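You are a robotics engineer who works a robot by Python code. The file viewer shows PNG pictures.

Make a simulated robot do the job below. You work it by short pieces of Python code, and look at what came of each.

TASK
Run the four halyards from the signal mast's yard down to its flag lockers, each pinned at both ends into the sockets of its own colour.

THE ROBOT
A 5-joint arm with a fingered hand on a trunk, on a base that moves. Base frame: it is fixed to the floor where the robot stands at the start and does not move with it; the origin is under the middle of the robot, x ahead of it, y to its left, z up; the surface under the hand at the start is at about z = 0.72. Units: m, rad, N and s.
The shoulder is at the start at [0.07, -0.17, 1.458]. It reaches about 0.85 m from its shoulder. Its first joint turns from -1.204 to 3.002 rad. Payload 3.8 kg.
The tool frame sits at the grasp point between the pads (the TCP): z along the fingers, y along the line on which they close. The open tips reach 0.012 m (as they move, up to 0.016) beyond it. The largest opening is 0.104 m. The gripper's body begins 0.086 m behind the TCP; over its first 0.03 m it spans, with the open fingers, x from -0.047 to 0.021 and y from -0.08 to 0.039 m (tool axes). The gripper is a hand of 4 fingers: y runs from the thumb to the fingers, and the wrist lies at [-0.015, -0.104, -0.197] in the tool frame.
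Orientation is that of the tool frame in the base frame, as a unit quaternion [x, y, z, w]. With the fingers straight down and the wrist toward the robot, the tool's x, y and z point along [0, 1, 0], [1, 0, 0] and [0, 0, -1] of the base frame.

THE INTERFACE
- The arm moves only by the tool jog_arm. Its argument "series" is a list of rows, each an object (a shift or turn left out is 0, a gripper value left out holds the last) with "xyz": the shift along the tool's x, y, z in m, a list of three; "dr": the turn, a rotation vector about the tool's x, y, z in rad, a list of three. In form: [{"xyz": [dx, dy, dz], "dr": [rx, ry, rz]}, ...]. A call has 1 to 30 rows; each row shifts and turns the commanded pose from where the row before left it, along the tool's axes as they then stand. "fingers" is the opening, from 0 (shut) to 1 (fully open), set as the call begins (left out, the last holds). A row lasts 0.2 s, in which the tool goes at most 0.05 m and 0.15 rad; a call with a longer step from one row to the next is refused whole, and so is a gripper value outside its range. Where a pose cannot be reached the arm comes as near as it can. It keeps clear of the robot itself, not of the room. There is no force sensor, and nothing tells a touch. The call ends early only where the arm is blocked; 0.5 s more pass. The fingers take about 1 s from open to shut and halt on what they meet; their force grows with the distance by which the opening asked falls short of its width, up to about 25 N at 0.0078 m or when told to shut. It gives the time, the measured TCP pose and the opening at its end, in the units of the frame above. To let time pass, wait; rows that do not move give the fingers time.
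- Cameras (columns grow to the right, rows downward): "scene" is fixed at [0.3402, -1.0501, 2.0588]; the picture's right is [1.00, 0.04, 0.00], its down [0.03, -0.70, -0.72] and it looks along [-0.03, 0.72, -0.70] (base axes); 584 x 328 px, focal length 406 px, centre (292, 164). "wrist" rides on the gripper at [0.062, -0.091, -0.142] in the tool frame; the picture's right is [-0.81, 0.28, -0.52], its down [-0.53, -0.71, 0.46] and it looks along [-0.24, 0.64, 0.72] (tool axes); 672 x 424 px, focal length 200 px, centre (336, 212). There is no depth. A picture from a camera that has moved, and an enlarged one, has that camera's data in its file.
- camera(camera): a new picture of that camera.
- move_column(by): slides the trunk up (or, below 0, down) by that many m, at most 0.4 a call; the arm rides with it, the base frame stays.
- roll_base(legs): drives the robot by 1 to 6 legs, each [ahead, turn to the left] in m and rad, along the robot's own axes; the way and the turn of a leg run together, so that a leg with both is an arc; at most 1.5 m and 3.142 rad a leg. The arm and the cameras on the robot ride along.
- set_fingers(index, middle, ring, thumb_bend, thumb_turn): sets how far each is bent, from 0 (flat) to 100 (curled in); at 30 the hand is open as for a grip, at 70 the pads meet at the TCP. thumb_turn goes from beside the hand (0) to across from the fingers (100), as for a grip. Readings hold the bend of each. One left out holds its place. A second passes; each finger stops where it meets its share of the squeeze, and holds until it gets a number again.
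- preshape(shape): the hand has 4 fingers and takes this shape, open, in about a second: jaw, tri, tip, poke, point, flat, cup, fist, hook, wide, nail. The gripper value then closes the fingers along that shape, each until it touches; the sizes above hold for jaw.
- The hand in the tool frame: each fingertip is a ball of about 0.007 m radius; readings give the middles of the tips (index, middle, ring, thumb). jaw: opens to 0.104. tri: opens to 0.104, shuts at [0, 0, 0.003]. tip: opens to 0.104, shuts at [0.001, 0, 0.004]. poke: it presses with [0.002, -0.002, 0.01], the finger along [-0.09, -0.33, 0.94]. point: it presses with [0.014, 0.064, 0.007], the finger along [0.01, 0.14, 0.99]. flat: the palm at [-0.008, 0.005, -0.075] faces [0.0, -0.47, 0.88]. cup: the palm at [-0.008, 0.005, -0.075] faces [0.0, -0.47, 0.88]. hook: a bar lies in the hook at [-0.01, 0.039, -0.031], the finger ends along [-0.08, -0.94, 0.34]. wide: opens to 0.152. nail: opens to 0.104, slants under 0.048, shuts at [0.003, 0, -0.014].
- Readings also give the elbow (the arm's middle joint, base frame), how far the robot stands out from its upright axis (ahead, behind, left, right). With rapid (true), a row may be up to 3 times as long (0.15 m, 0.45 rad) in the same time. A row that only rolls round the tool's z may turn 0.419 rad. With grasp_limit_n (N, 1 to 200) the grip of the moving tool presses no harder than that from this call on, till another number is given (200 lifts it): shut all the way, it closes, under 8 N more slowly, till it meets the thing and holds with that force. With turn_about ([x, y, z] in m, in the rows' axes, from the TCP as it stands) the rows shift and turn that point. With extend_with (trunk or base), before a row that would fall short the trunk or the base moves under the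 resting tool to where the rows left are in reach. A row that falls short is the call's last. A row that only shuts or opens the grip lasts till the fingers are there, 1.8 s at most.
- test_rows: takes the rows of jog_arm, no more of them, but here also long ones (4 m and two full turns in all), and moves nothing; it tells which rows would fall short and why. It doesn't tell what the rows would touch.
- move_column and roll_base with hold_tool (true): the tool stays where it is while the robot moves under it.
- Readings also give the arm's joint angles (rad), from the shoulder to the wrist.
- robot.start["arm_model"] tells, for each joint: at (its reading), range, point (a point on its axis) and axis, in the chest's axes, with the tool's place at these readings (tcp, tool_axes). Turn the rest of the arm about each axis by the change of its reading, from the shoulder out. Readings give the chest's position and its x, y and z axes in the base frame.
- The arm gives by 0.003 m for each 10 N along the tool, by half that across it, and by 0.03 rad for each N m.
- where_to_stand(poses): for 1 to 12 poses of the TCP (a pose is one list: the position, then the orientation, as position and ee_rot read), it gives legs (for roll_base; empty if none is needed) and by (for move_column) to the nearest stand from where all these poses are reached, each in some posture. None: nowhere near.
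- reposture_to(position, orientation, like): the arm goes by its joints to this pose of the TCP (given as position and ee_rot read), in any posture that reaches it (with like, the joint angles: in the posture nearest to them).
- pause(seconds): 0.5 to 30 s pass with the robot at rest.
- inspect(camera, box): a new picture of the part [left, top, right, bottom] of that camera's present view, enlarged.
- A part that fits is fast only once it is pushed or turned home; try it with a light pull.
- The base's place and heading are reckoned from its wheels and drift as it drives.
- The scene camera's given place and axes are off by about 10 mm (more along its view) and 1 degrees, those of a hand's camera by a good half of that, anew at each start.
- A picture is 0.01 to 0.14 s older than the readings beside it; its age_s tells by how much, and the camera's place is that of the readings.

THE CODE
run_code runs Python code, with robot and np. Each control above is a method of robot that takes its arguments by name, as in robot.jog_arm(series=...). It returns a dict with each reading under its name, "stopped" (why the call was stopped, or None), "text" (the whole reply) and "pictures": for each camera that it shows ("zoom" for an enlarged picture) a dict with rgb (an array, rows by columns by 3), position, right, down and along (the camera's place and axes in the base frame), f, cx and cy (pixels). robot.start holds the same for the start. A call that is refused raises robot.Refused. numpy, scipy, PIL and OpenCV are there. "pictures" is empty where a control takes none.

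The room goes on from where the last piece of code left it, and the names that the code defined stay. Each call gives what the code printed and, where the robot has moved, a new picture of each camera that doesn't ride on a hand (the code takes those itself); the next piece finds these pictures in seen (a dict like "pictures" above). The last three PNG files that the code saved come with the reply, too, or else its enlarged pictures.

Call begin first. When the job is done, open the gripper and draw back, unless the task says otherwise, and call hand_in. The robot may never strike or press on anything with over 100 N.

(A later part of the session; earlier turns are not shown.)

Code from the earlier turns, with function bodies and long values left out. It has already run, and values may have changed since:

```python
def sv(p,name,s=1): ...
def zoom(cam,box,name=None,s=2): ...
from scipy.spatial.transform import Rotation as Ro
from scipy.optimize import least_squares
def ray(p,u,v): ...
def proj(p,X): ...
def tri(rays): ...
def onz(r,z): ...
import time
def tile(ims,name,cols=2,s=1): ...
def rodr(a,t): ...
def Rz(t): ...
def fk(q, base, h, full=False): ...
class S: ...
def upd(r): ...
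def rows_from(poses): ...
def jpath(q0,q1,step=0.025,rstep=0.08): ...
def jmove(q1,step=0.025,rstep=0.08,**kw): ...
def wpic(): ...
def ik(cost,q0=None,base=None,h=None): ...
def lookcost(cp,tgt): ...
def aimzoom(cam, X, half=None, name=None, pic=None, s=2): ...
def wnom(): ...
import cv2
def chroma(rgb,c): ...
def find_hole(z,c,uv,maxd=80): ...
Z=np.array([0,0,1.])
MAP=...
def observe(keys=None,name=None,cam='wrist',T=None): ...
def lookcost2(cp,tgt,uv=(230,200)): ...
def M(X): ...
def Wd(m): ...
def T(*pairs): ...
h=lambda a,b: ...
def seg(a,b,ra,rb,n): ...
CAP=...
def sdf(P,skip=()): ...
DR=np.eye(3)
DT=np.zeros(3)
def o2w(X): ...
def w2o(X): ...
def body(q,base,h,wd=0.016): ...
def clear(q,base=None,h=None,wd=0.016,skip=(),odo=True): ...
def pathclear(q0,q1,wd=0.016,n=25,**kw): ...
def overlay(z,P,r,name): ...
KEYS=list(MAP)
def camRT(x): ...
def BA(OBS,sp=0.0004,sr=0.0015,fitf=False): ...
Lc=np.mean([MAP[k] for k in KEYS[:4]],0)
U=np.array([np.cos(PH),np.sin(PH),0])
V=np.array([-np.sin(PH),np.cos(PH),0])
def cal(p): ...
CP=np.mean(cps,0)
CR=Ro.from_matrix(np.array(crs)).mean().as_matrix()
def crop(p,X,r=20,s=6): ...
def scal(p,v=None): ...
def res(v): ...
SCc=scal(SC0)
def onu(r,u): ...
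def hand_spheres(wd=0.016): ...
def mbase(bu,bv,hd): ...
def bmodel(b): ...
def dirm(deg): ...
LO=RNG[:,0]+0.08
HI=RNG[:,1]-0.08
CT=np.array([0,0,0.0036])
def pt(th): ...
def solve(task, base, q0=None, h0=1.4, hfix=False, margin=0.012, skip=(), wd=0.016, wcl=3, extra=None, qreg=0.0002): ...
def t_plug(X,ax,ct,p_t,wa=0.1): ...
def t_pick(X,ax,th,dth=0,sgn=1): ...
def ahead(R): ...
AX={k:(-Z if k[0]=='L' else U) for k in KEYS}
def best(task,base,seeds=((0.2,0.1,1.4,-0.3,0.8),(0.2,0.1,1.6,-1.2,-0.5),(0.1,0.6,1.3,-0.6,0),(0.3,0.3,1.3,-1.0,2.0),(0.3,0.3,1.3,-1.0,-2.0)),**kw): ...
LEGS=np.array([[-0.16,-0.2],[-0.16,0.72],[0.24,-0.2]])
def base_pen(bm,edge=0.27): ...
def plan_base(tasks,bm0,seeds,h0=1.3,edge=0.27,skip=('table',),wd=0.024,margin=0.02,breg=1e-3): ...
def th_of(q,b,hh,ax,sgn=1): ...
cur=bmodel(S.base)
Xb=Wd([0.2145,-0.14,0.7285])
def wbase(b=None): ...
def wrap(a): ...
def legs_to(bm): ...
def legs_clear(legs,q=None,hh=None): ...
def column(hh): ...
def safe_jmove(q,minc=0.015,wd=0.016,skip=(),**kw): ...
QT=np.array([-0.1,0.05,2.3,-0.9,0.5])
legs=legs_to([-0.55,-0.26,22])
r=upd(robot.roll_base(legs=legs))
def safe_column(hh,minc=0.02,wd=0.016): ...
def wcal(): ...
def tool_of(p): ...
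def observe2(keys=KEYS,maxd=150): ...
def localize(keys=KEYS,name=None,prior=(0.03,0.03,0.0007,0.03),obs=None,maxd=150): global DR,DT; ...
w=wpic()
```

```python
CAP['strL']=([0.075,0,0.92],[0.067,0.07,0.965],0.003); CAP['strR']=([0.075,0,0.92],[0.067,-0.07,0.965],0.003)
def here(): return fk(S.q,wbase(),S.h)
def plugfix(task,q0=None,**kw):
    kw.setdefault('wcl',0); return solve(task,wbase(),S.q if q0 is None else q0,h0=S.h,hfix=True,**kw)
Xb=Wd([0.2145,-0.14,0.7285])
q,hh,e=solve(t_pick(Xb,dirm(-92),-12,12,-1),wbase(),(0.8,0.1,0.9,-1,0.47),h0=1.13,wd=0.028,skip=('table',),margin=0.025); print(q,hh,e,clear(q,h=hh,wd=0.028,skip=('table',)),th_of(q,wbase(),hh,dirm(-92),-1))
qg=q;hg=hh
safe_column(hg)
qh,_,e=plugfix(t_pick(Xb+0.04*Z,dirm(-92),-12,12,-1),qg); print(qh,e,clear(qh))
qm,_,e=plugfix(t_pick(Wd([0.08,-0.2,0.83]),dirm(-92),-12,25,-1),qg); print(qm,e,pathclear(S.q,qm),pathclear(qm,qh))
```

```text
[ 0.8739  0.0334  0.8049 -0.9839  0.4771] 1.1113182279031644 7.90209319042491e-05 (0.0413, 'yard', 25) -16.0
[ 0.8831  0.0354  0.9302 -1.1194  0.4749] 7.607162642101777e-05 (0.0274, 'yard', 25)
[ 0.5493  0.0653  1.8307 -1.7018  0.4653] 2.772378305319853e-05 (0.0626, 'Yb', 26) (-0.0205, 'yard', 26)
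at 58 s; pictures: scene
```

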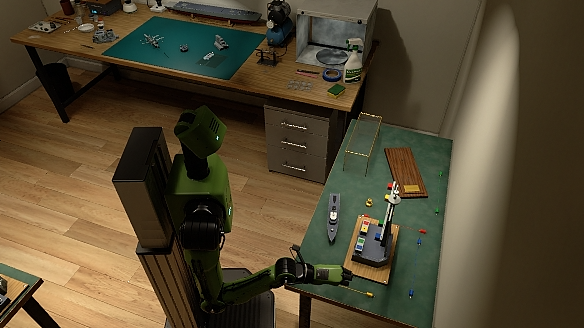

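```python
def clear_vec(q,b,hh,wd,skip,margin):
    P,r=body(q,b,hh,wd); D=(sdf(M(P),skip)[0]-r[:,None]).min(1); return np.maximum(margin-D,0)
def plan_path(q0,q1,n=7,margin=0.035,wd=0.02,skip=(),via=None,extra=None,hh=None):
    b=wbase(); hh=S.h if hh is None else hh; q0=np.array(q0);q1=np.array(q1)
    ts=np.linspace(0,1,n+2)[1:-1]
    if via is None: init=q0+(q1-q0)*ts[:,None]
    else:
        K=np.array([q0]+list(via)+[q1]); init=np.array([np.interp(ts,np.linspace(0,1,len(K)),K[:,j]) for j in range(5)]).T
    init=np.clip(init,LO+1e-3,HI-1e-3)
    v0=clear_vec(q0,b,hh,wd,skip,margin); v1=clear_vec(q1,b,hh,wd,skip,margin)
    def g(q,t):
        c=clear_vec(q,b,hh,wd,skip,margin)-np.maximum(v0*max(0,1-4*t),v1*max(0,1-4*(1-t))); o=[np.maximum(c,0)*10]
        if extra: o.append(extra(q,t))
        return np.concatenate(o)
    m=len(g(q0,0.5)); Wq=np.array([.5,.5,.4,.25,.12])
    def f(v):
        Q=np.r_[[q0],v.reshape(n,5),[q1]]
        return np.concatenate([(np.diff(Q,axis=0)*Wq).ravel()]+[g(Q[i+1],ts[i]) for i in range(n)])
    sp=np.zeros((5*(n+1)+m*n,5*n),bool)
    for i in range(n):
        for j in range(5): sp[5*i+j,5*i+j]=sp[5*i+5+j,5*i+j]=True
        sp[5*(n+1)+m*i:5*(n+1)+m*(i+1),5*i:5*i+5]=True
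    s=least_squares(f,init.ravel(),bounds=(np.tile(LO,n),np.tile(HI,n)),jac_sparsity=sp,max_nfev=80)
    Q=np.r_[[q0],s.x.reshape(n,5),[q1]]
    return Q,min(pathclear(a,c,wd=wd,n=8,skip=skip,h=hh) for a,c in zip(Q[:-1],Q[1:]))
def run_path(Q,step=0.02,rstep=0.07,quiet=False,**kw):
    rows=[]
    for a,c in zip(Q[:-1],Q[1:]): rows+=jpath(a,c,step,rstep)[2]
    for k in range(0,len(rows),30):
        t=robot.test_rows(series=rows[k:k+30])
        if 'every row is in reach' not in t['text']: print('TEST',t['text'][:400]); raise RuntimeError('path short')
        r=upd(robot.jog_arm(series=rows[k:k+30],**kw))
        if r['stopped'] or 'out of reach' in r['text']: print(r['text']); raise RuntimeError('stopped')
    if not quiet: print('at',M(o2w(S.p)),'q err',S.q-Q[-1],'h',S.h,'w',S.w)
    return r
def goto(q,minc=0.012,margin=0.035,wd=0.02,skip=(),via=None,extra=None,**kw):
    c=pathclear(S.q,q,wd=wd,skip=skip)
    if c[0]>=margin and via is None and extra is None: Q=np.array([S.q,q])
    else: Q,c=plan_path(S.q,q,margin=margin,wd=wd,skip=skip,via=via,extra=extra)
    print('path',c); assert c[0]>minc,c
    return run_path(Q,**kw)
t0=time.time(); Q,c=plan_path(S.q,qh,via=[qm+[0,0.1,0,0,0]]); print(Q,c,time.time()-t0)
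print(np.array([M(fk(q,wbase(),S.h)[0]) for q in Q]))
```

```text
[[-0.103   0.052   2.3    -0.895   0.501 ]
 [ 0.0222  0.0618  2.1298 -0.9154  0.4942]
 [ 0.1475  0.0716  1.9597 -0.9359  0.4874]
 [ 0.2727  0.0813  1.7895 -0.9563  0.4805]
 [ 0.398   0.0911  1.6193 -0.9767  0.4736]
 [ 0.5232  0.1009  1.4492 -0.9972  0.4666]
 [ 0.6445  0.1105  1.2748 -1.0215  0.4567]
 [ 0.7648  0.0946  1.0967 -1.0637  0.4812]
 [ 0.8831  0.0354  0.9302 -1.1194  0.4749]] (0.0274, 'yard', 25) 1.5157134532928467
[[-0.0134 -0.2125  0.8294]
 [ 0.0295 -0.204   0.8067]
 [ 0.0711 -0.1978  0.7895]
 [ 0.1107 -0.1937  0.778 ]
 [ 0.1475 -0.1919  0.7719]
 [ 0.1808 -0.1921  0.771 ]
 [ 0.2078 -0.1951  0.7699]
 [ 0.2209 -0.1828  0.7682]
 [ 0.2145 -0.141   0.772 ]]
at 58 s; pictures: none, as the robot has not moved
```

```python
run_path(Q,fingers=0.3)
def wzoom(X,half=None):
    z=aimzoom('wrist',w2o(X),half,pic=wcal()); zc=cal(z); zc['tp'],zc['tR']=tool_of(z)
    # to world frame
    zc['position']=o2w(zc['position']); zc['tp']=o2w(zc['tp']); zc['tR']=DR@zc['tR']
    for k in('right','down','along'): zc[k]=DR@zc[k]
    return zc
def szoom(X,half=None): return scal(aimzoom('scene',X,half,pic=SCc))
a=wzoom(Xb); b=szoom(Xb,24); c=szoom(Xb,70)
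tile([a['rgb'],wpic()['rgb'],b['rgb'],c['rgb']],'a.png')
```

```text
at [ 0.2156 -0.1412  0.7719] q err [ 0.0049 -0.0004 -0.0122  0.0074  0.0011] h 1.1107 w 0.0288
at 63 s; pictures: scene, a.png
```

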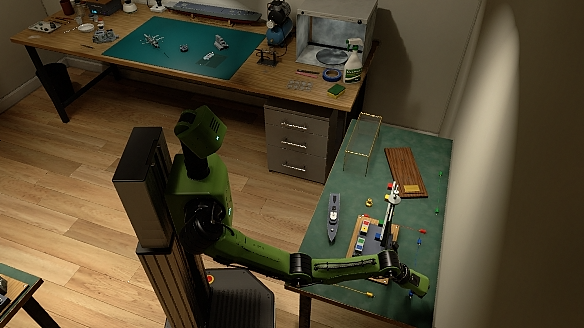

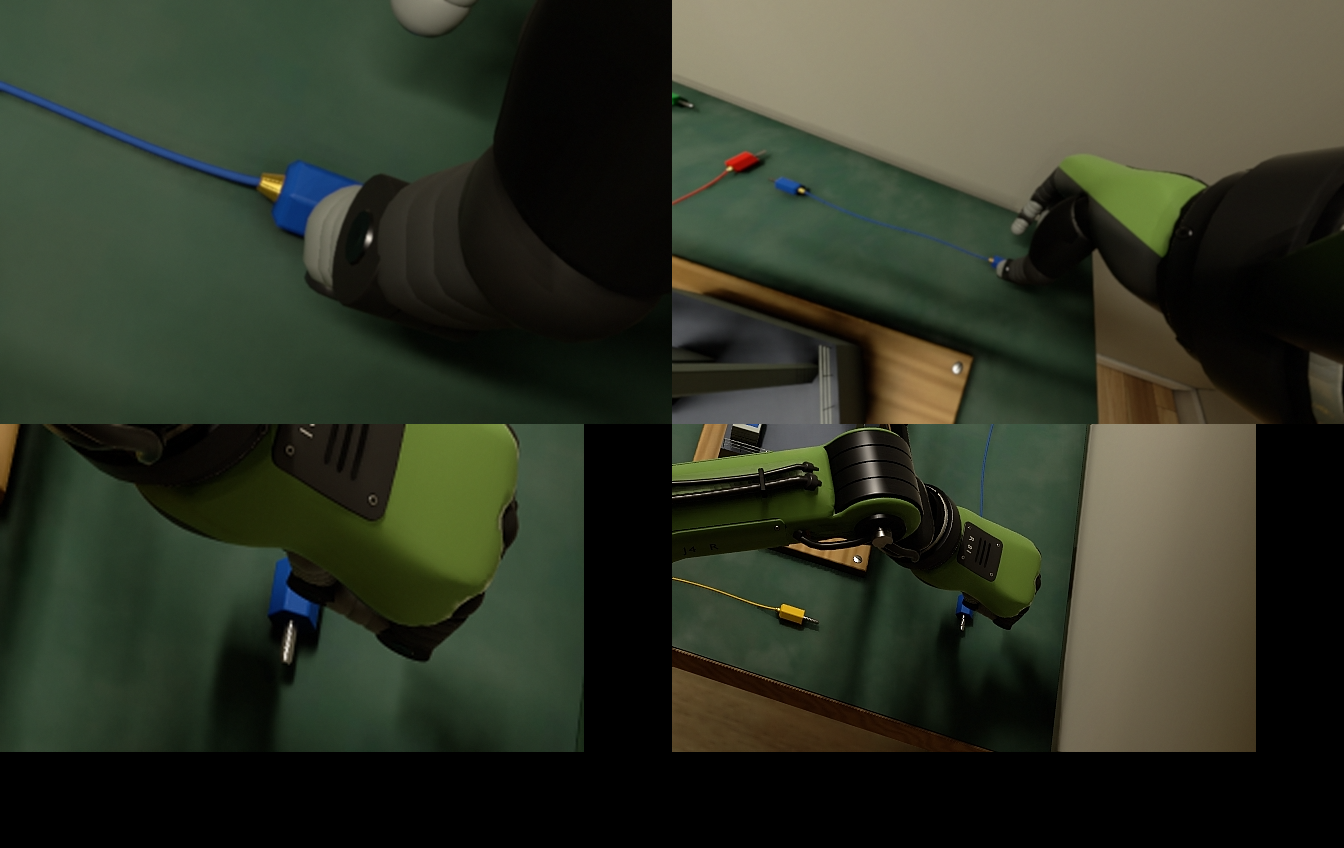

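```python
PD=dict(L=0.020,af=0.012,ch=0.0015,pin=0.014,pr=0.0016,fer=0.0045)
def plug_frame(ax,roll=0,up=Z):
    ax=np.array(ax)/np.linalg.norm(ax); e2=up-ax*(up@ax)
    if np.linalg.norm(e2)<0.2: e2=U-ax*(U@ax)
    e2/=np.linalg.norm(e2); e1=np.cross(e2,ax)
    return np.array([ax,e1,e2]).T@rodr((1,0,0),roll)
def plug_pts(C,Rp,pd=None):
    pd=pd or PD; r=pd['af']/np.sqrt(3); a=np.arange(6)*np.pi/3; hx=np.c_[np.zeros(6),np.cos(a),np.sin(a)]
    F=hx*r+[pd['L']/2,0,0]; B=hx*r+[-pd['L']/2,0,0]; B2=hx*(r-pd['ch'])+[-pd['L']/2-pd['ch'],0,0]
    return np.r_[F,B,B2]@Rp.T+C
def draw_plug(z,C,Rp,s=2,col=(255,0,255),im=None,pd=None):
    pd=pd or PD
    if im is None: im=cv2.resize(z['rgb'],None,fx=s,fy=s,interpolation=cv2.INTER_CUBIC)
    P=proj(z,plug_pts(C,Rp,pd))*s; I=lambda p:(int(round(p[0]*8-4)),int(round(p[1]*8-4)))
    hull=cv2.convexHull(P.astype(np.float32))[:,0]
    for p0,p1 in zip(hull,np.roll(hull,1,0)): cv2.line(im,I(p0),I(p1),col,1,cv2.LINE_AA,3)
    ax=Rp[:,0]
    for sx in (pd['L']/2+pd['pin'],pd['L']/2,-pd['L']/2-pd['ch']-pd['fer']):
        cv2.circle(im,I(proj(z,C+ax*sx)*s),16,(0,255,255),1,cv2.LINE_AA,3)
    return im
fe=onz(ray(a,258,183),0.7265); tp_=onz(ray(b,287,240),0.7265); print(M(fe),M(tp_),np.linalg.norm(fe-tp_))
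ax=(tp_-fe)/np.linalg.norm(tp_-fe); C=fe+ax*0.016; print(M(C),np.degrees(np.arctan2(ax@V,ax@U)))
qn,_,e=plugfix(t_pick(C+0.018*Z,ax,-12,12,-1)); print(qn,e,pathclear(S.q,qn,wd=0.03))
run_path([S.q,qn])
a=wzoom(C); b=szoom(C,24)
tile([draw_plug(a,C,plug_frame(ax)),draw_plug(b,C,plug_frame(ax))],'a.png',cols=1)
```

```text
[ 0.2154 -0.126   0.7265] [ 0.2157 -0.1628  0.7265] 0.03685707764874742
[ 0.2155 -0.142   0.7265] -89.60382004908612
[ 0.89    0.0355  0.8402 -1.0482  0.42  ] 3.3676151893080186e-05 (0.0169, 'table', 0)
at [ 0.2143 -0.1437  0.7471] q err [-0.005   0.0015  0.0078 -0.0028 -0.003 ] h 1.1107 w 0.0288
at 64 s; pictures: scene, a.png
```

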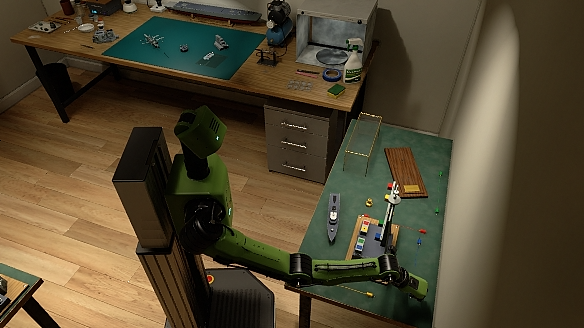

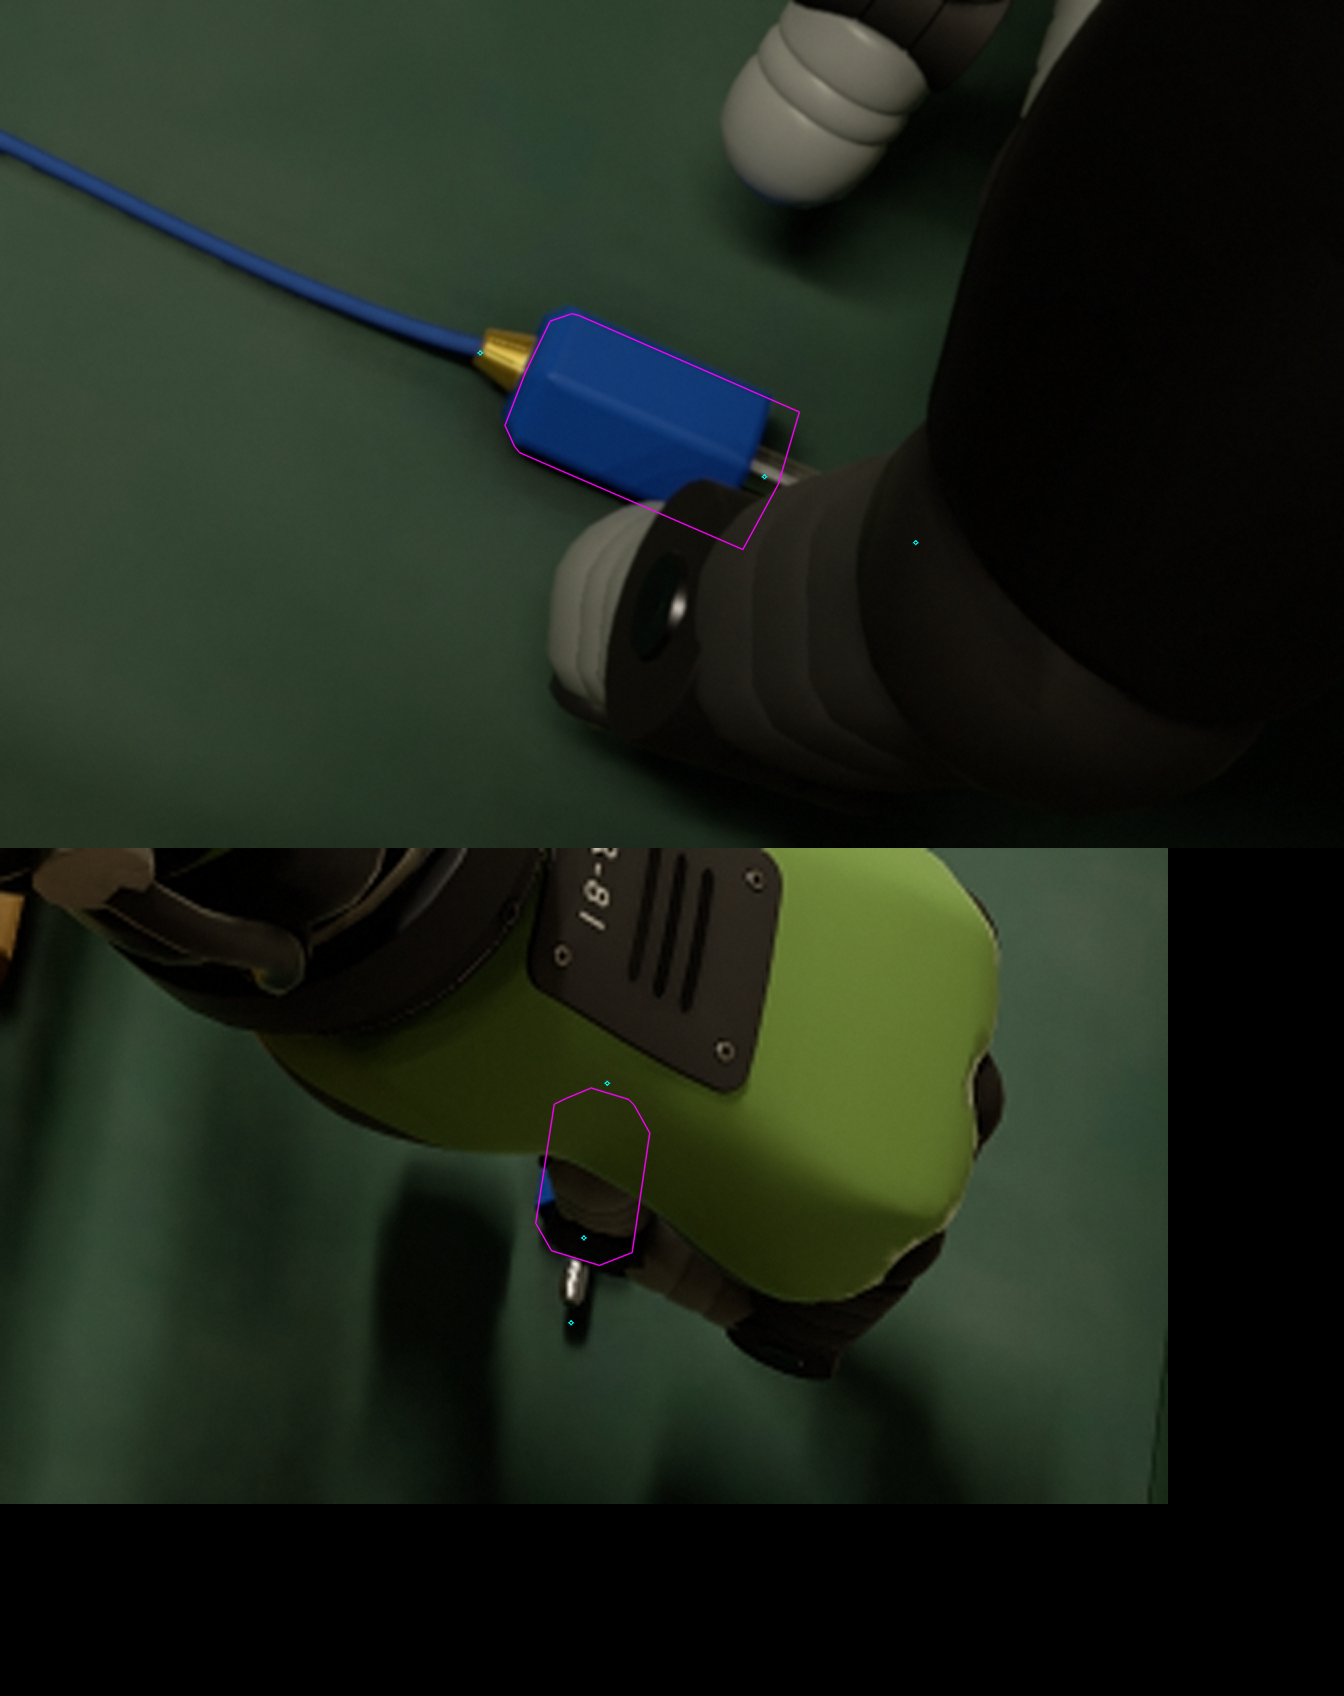

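```python
PD.update(L=0.018,ch=0.002,fer=0.004,pin=0.013)
def tool_now():
    p,R=tool_of(robot.camera(camera='wrist')['pictures']['wrist'])
    p=0.7*p+0.3*S.p; R=Ro.from_matrix([R,S.R]).mean([0.7,0.3]).as_matrix()
    return o2w(p),DR@R
def corr_task(task,pose=None):
    pm,Rm=pose or tool_now(); pk,Rk=here(); dR=Rm@Rk.T; dp=pm-pk
    return lambda p,R:task(p+dp,dR@R)
def servo(task,pose=None,skip=(),minc=-0.002,wd=0.016,step=0.008,rstep=0.05,maxe=0.002,**kw):
    q,_,e=plugfix(corr_task(task,pose)); c=pathclear(S.q,q,wd=wd,skip=skip,n=6)
    assert e<maxe and c[0]>minc,(e,c,q)
    return run_path([S.q,q],step=step,rstep=rstep,quiet=True,**kw)
def tipsw(pose=None):
    p,R=pose or tool_now(); return M(S.tips[[0,3]]@R.T+p)
C=C-ax*0.0008; ax=dirm(-90.5)
Xg=C*[1,1,0]+Z*0.7288
servo(t_pick(Xg+0.005*Z,ax,-12,12,-1),wd=0.029); print(tipsw())
servo(t_pick(Xg,ax,-12,12,-1),wd=0.029); print(tipsw(),M(Xg))
a=wzoom(C)
r=upd(robot.jog_arm(series=[{}],fingers=0.0,grasp_limit_n=5)); print(r['width'],r['fingertips'],r['bend'])
b=wzoom(C)
tile([draw_plug(a,C,plug_frame(ax),1),draw_plug(b,C,plug_frame(ax),1)],'a.png',cols=2)
```

```text
[[ 0.2372 -0.1417  0.7335]
 [ 0.1906 -0.1415  0.7335]]
[[ 0.2383 -0.1399  0.7287]
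 [ 0.1917 -0.14    0.7291]] [ 0.2155 -0.1412  0.7288]
0.0071 [[0.0014, 0.0111, 0.0032], [-0.0087, -0.0029, -0.051], [-0.0251, -0.0074, -0.0591], [0.0, -0.0119, 0.003]] [66.0, 95.0, 97.0, 67.0, 100.0]
at 66 s; pictures: scene, a.png
```

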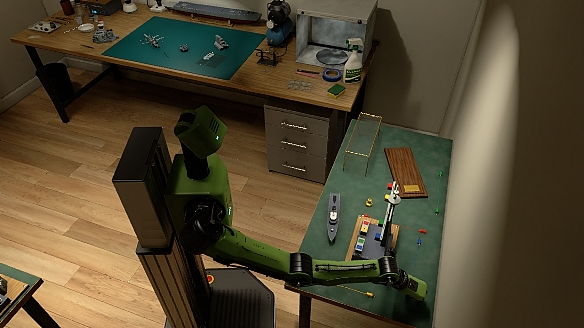

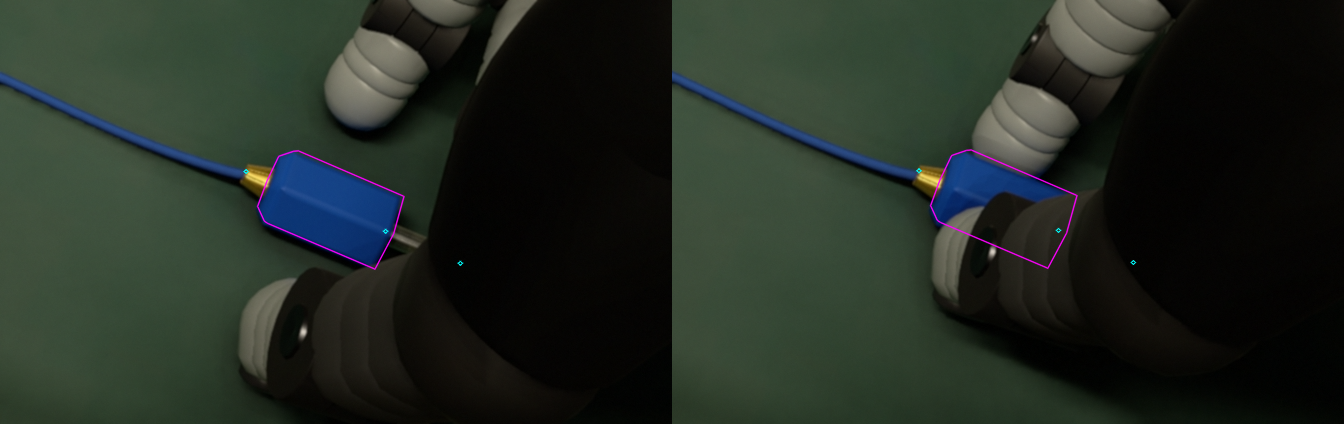

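```python
servo(t_pick(Xg+0.015*Z,ax,-12,12,-1),step=0.005); print(S.w,S.tips[[0,3]])
a=wzoom(Xg+0.013*Z); ims=[a['rgb']]
for lim in (12,200):
    r=upd(robot.jog_arm(series=[{},{},{}],fingers=0.0,grasp_limit_n=lim)); print(lim,S.w,S.tips[[0,3]],r['bend']); ims.append(wzoom(Xg+0.013*Z)['rgb'])
ims.append(szoom(Xg+0.013*Z,30)['rgb'])
tile(ims,'a.png')
```

```text
0.0 [[ 0.002   0.007   0.004 ]
 [-0.0008 -0.0073  0.0032]]
12 0.0 [[ 0.0056  0.0033  0.0038]
 [-0.0002 -0.0045  0.0021]] [70.0, 99.0, 100.0, 70.0, 100.0]
200 0.0 [[ 0.002   0.0026  0.0023]
 [-0.0053 -0.0022  0.0024]] [71.0, 100.0, 100.0, 70.0, 100.0]
at 69 s; pictures: scene, a.png
```

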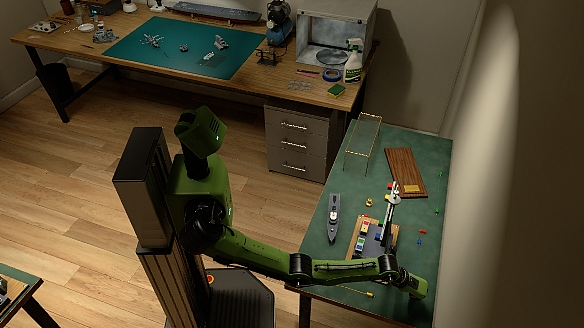

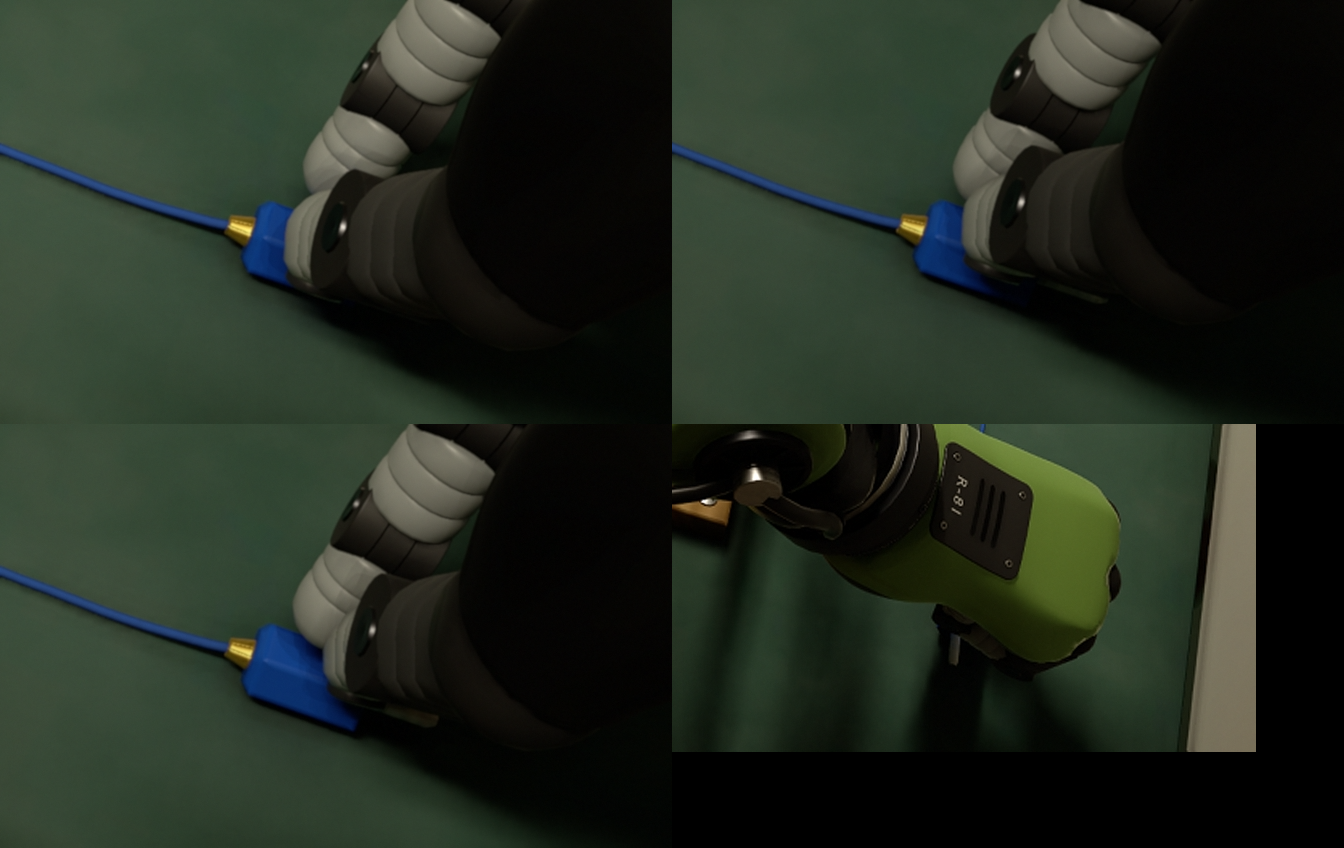

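```python
def shift(d,n=1,**kw):
    # small straight shift in world, plug-free orientation kept as well as 5 joints allow
    p,R=here(); tgt=p+np.array(d)
    q,_,e=plugfix(lambda p2,R2:np.r_[p2-tgt,0.02*Ro.from_matrix(R2@R.T).as_rotvec()])
    qs=[S.q+(q-S.q)*k/n for k in range(n+1)]
    return upd(robot.jog_arm(series=rows_from([fk(x,S.base,S.h) for x in qs]),**kw))
r=upd(robot.jog_arm(series=[{},{},{}],fingers=0.3)); print(S.tips)
a=wzoom(C); sv({'rgb':draw_plug(a,C,plug_frame(ax))},'a.png')
servo(t_pick(Xg+0.002*Z,ax,-12,12,-1),wd=0.029)
for i in range(7):
    t=tipsw(); print(i,t[:,2],S.tips[[0,3]].ravel(),S.p[2])
    shift(-0.001*Z)
t=tipsw(); print(t[:,2],S.tips[[0,3]].ravel(),S.p[2])
a=wzoom(C); sv({'rgb':draw_plug(a,C,plug_frame(ax))},'b.png')
```

```text
[[ 0.0002  0.0232  0.0044]
 [-0.008  -0.0037 -0.0473]
 [-0.0252 -0.0068 -0.0543]
 [ 0.0004 -0.0225  0.0038]]
0 [0.7303 0.7309] [ 0.0002  0.0232  0.0044  0.0004 -0.0225  0.0038] 0.7344
1 [0.7304 0.7309] [ 0.0002  0.0232  0.0044  0.0004 -0.0225  0.0038] 0.7345
2 [0.7294 0.73  ] [ 0.0002  0.0232  0.0044  0.0004 -0.0225  0.0038] 0.7337
3 [0.7289 0.73  ] [ 0.0002  0.0232  0.0044  0.0004 -0.0232  0.0032] 0.7338
4 [0.7293 0.7304] [ 0.0002  0.0232  0.0044  0.0004 -0.0232  0.0032] 0.7325
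5 [0.7292 0.7304] [ 0.0002  0.0232  0.0044 -0.001  -0.0236  0.0027] 0.7324
6 [0.7293 0.7304] [ 0.0002  0.0232  0.0044 -0.001  -0.0236  0.0027] 0.7324
[0.7283 0.7298] [ 0.0002  0.0232  0.0044  0.0005 -0.023   0.0029] 0.7333
at 75 s; pictures: scene, a.png, b.png
```

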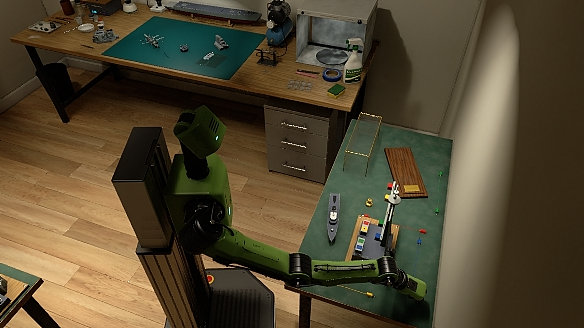

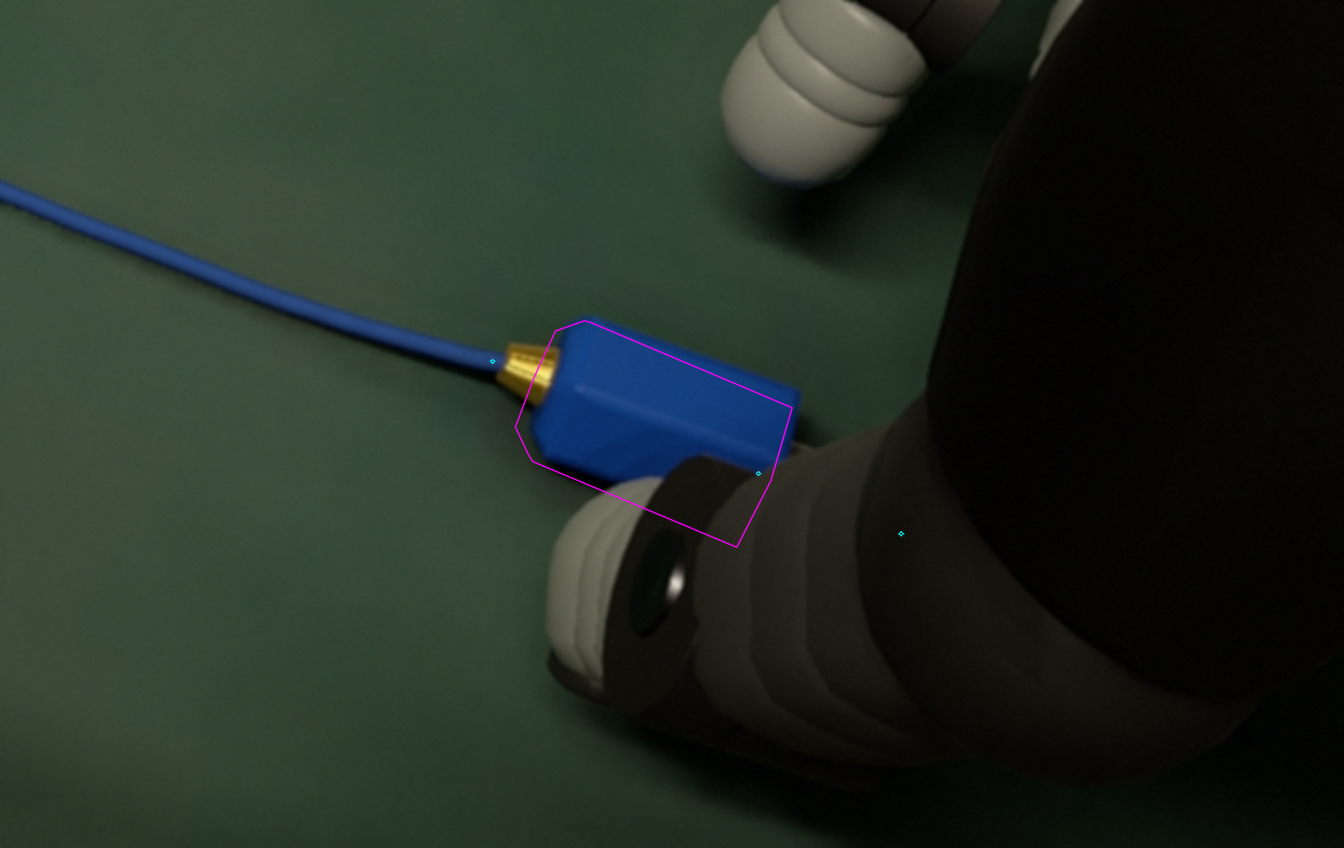

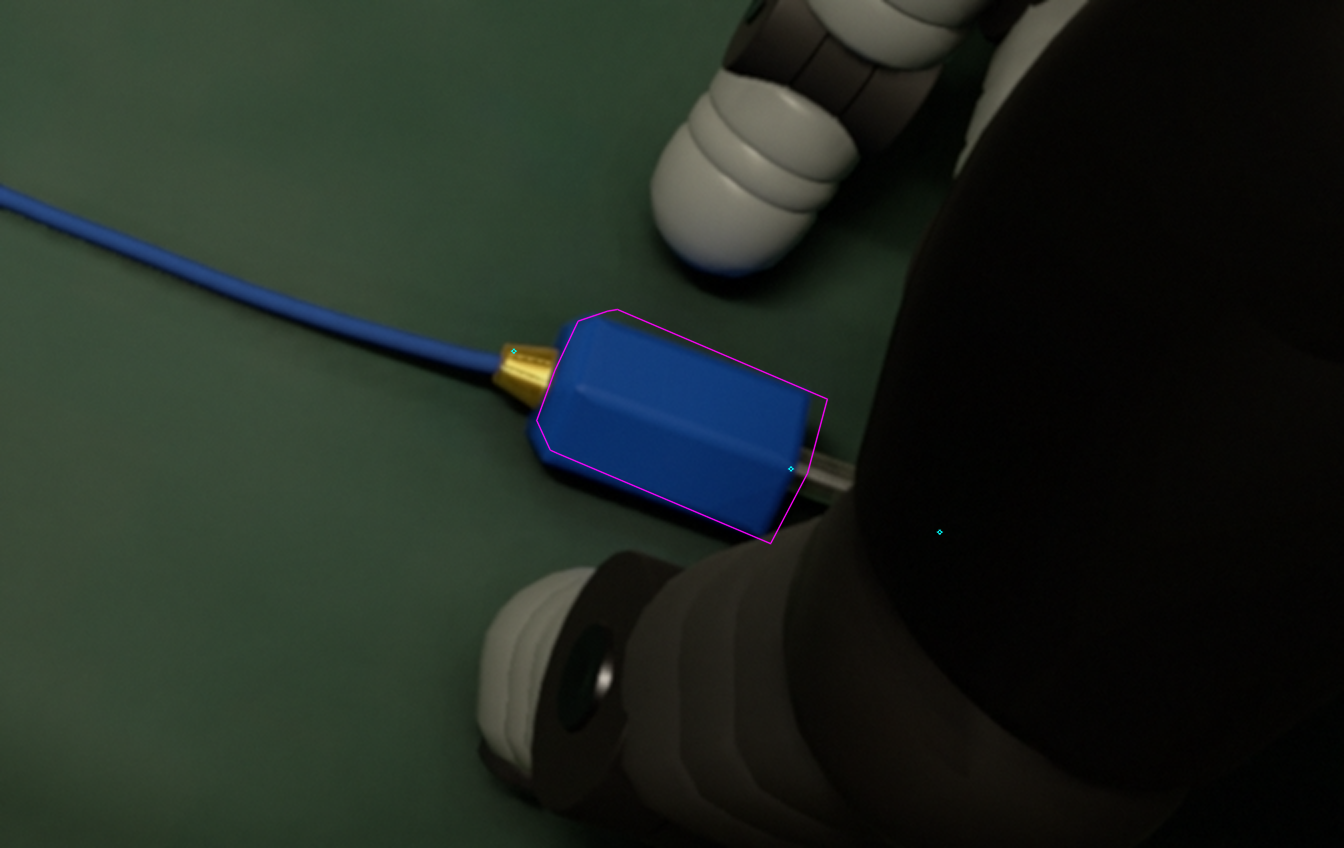

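```python
shift(0.02*Z,4)
r=upd(robot.preshape(shape='nail')); 
```

```text
at 77 s; pictures: scene
```

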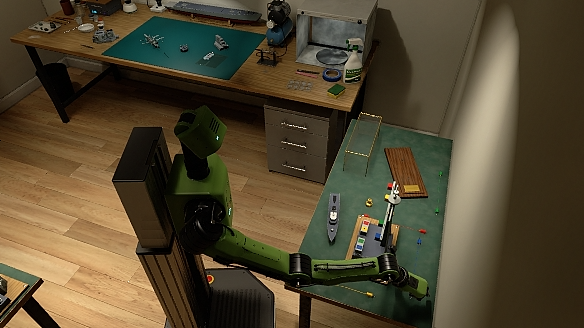

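```python
r=upd(robot.jog_arm(series=[{}]*4,fingers=0.25)); print(S.w,S.tips,r['bend']); print(tipsw())
a=wzoom(C); b=szoom(C+0.03*Z,30)
tile([draw_plug(a,C,plug_frame(ax),1),b['rgb']],'a.png')
```

```text
0.0259 [[ 0.0016  0.0203 -0.0131]
 [-0.0078 -0.0041 -0.0474]
 [-0.0252 -0.0068 -0.0543]
 [ 0.0023 -0.0211 -0.0149]] [71.0, 93.0, 95.0, 50.0, 100.0]
[[ 0.2349 -0.1423  0.7609]
 [ 0.1935 -0.1418  0.7627]]
at 79 s; pictures: scene, a.png
```

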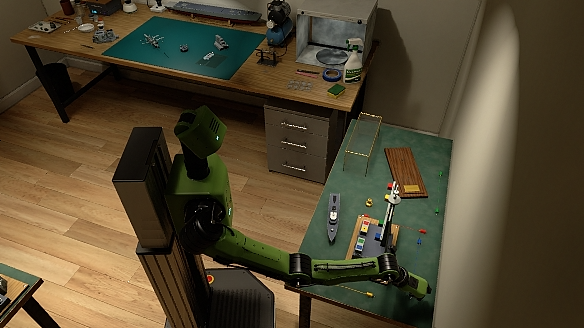

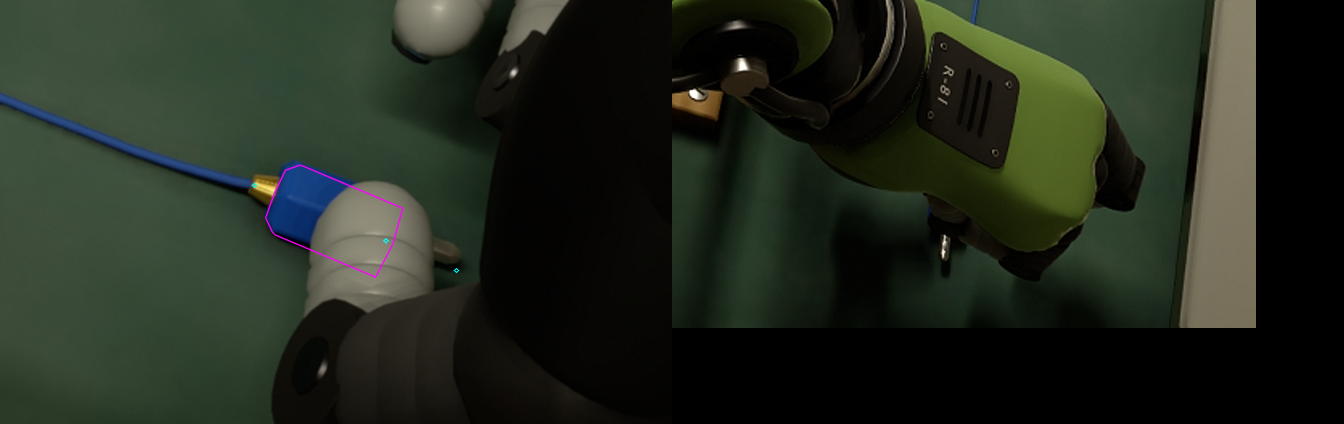

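```python
def hand_spheres(wd=0.016):
    e=(wd-0.013)/2
    I=[(0.0025,0.0135+e,-0.0138),(0.003,0.029+e,-0.017),(0.006,0.049+e*.6,-0.029),(0.01,0.034,-0.068)]
    Tb=[(0.002,-0.0135-e,-0.015),(0.001,-0.033-e,-0.018),(0,-0.038-e*.5,-0.05),(0,-0.024,-0.085)]
    s=seg(I[0],I[1],.007,.008,3)+seg(I[1],I[2],.008,.009,3)[1:]+seg(I[2],I[3],.009,.011,4)[1:]
    s+=seg(Tb[0],Tb[1],.007,.009,3)+seg(Tb[1],Tb[2],.009,.012,4)[1:]+seg(Tb[2],Tb[3],.012,.017,3)[1:]
    s+=[[-0.009,0.027,-0.026,.009],[-0.009,0.003,-0.028,.009],[-0.03,0.027,-0.031,.009],[-0.027,0.002,-0.034,.009],[-0.033,0.028,-0.058,.011],[-0.01,0.03,-0.055,.011]]
    s+=[[-0.012,0.012,-0.092,.03],[-0.012,-0.02,-0.112,.034],[-0.015,-0.06,-0.14,.04],[-0.015,-0.104,-0.197,.055],[0.066,-0.101,-0.153,.02],[0.035,-0.085,-0.148,.01]]
    return np.array(s)
CT=np.array([0.0023,-0.0004,-0.0143]); YT=np.array([0,1,0.035]); YT/=np.linalg.norm(YT)
def t_pick(X,ax,th,dth=0,sgn=1,wy=0.1):
    def f(p,R):
        t=np.degrees(np.arctan2(R[:,2]@ax,sgn*R[:,0]@ax)); y=sgn*np.cross(-Z,ax); dy=R@YT-y
        return np.r_[p+R@CT-X,wy*dy[:2],0.1*dy[2],0.002*(max(abs(t-th)-dth,0)),2e-5*(t-th)]
    return f
C=C+U*0.0005; ax=dirm(-88.5); Xg=C*[1,1,0]+Z*0.7295
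servo(t_pick(Xg+0.005*Z,ax,-12,10,-1),wd=0.026); print(tipsw(),th_of(S.q,wbase(),S.h,ax,-1))
a=wzoom(C)
for i in range(4):
    shift(-0.002*Z); print(tipsw()[:,2],S.tips[[0,3]].ravel())
b=wzoom(C)
tile([draw_plug(a,C,plug_frame(ax),1),draw_plug(b,C,plug_frame(ax),1)],'a.png')
```

```text
[[ 0.2359 -0.1421  0.7353]
 [ 0.1945 -0.1425  0.736 ]] -14.2
[0.731  0.7318] [ 0.0016  0.0203 -0.0131  0.0023 -0.0211 -0.0149]
[0.7289 0.7297] [ 0.0016  0.0203 -0.0131  0.0023 -0.0211 -0.0149]
[0.7273 0.728 ] [ 0.0016  0.0203 -0.0131  0.0023 -0.0211 -0.0149]
[0.7279 0.7285] [ 0.0016  0.0203 -0.0131  0.0021 -0.0203 -0.0148]
at 83 s; pictures: scene, a.png
```

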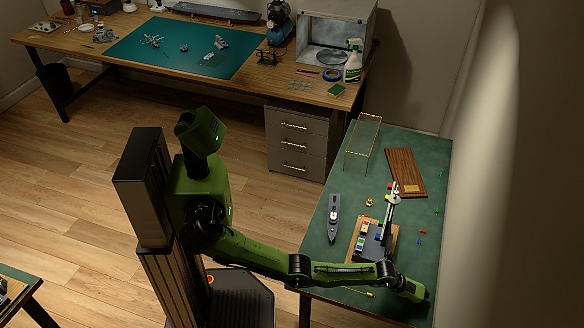

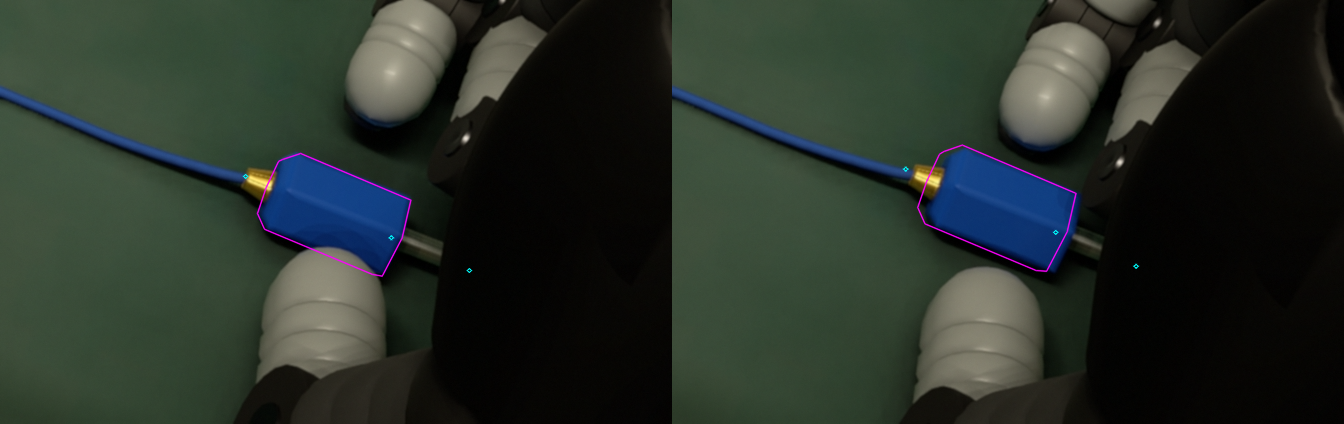

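```python
r=upd(robot.jog_arm(series=[{}],fingers=0.0,grasp_limit_n=5)); print(S.w,S.tips[[0,3]],r['bend'])
ims=[wzoom(C)['rgb']]
shift(0.006*Z,2); print(S.w,S.tips[[0,3]]); ims.append(wzoom(C+0.004*Z)['rgb'])
shift(0.010*Z,2); print(S.w,S.tips[[0,3]]); ims.append(wzoom(C+0.014*Z)['rgb'])
ims.append(szoom(C+0.014*Z,30)['rgb']); tile(ims,'a.png')
```

```text
0.0089 [[ 0.0045  0.0098 -0.0141]
 [ 0.0026 -0.0142 -0.0151]] [75.0, 96.0, 98.0, 50.0, 100.0]
0.0083 [[ 0.0039  0.0087 -0.0143]
 [ 0.0026 -0.014  -0.0166]]
0.0085 [[ 0.0039  0.0087 -0.0143]
 [ 0.0026 -0.014  -0.0166]]
at 86 s; pictures: scene, a.png
```

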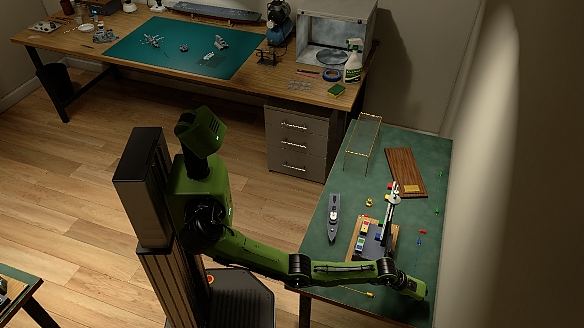

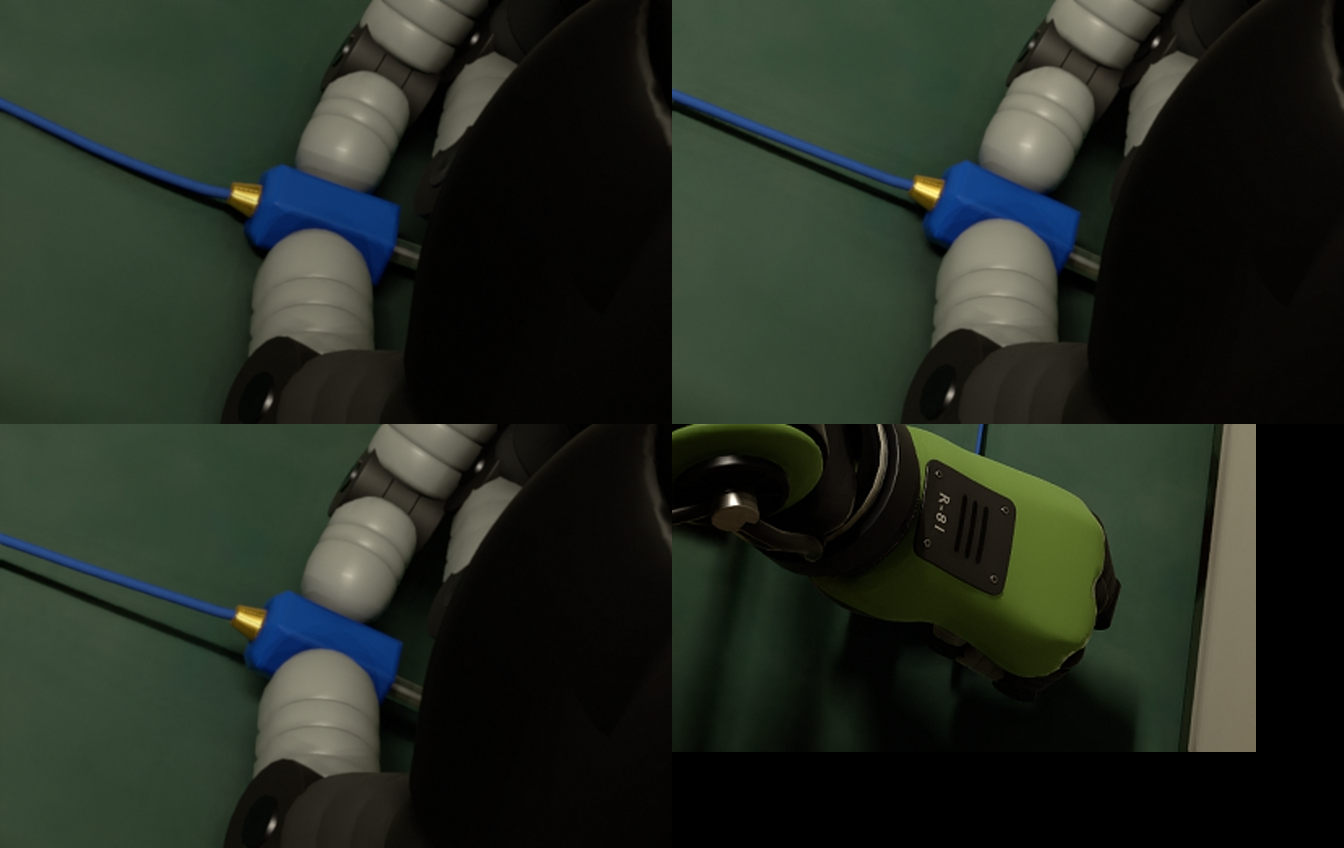

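```python
shift(-0.006*Z,2)
ims=[]
for lim in (8,12,18):
    r=upd(robot.jog_arm(series=[{},{},{},{}],fingers=0.0,grasp_limit_n=lim)); print(lim,S.w,S.tips[[0,3]].ravel(),r['bend']); ims.append(wzoom(C+0.008*Z)['rgb'])
    if S.w<0.005: break
upd(robot.pause(seconds=5)); print(S.w,S.tips[[0,3]].ravel()); ims.append(wzoom(C+0.008*Z)['rgb'])
tile(ims,'a.png')
```

```text
8 0.006 [ 0.0037  0.0092 -0.0136  0.0017 -0.0139 -0.015 ] [75.0, 97.0, 99.0, 50.0, 100.0]
12 0.0042 [ 0.0042  0.0081 -0.0122  0.0037 -0.0135 -0.0152] [75.0, 99.0, 100.0, 50.0, 100.0]
0.0043 [ 0.0037  0.0075 -0.0133  0.0025 -0.0143 -0.0144]
at 94 s; pictures: scene, a.png
```

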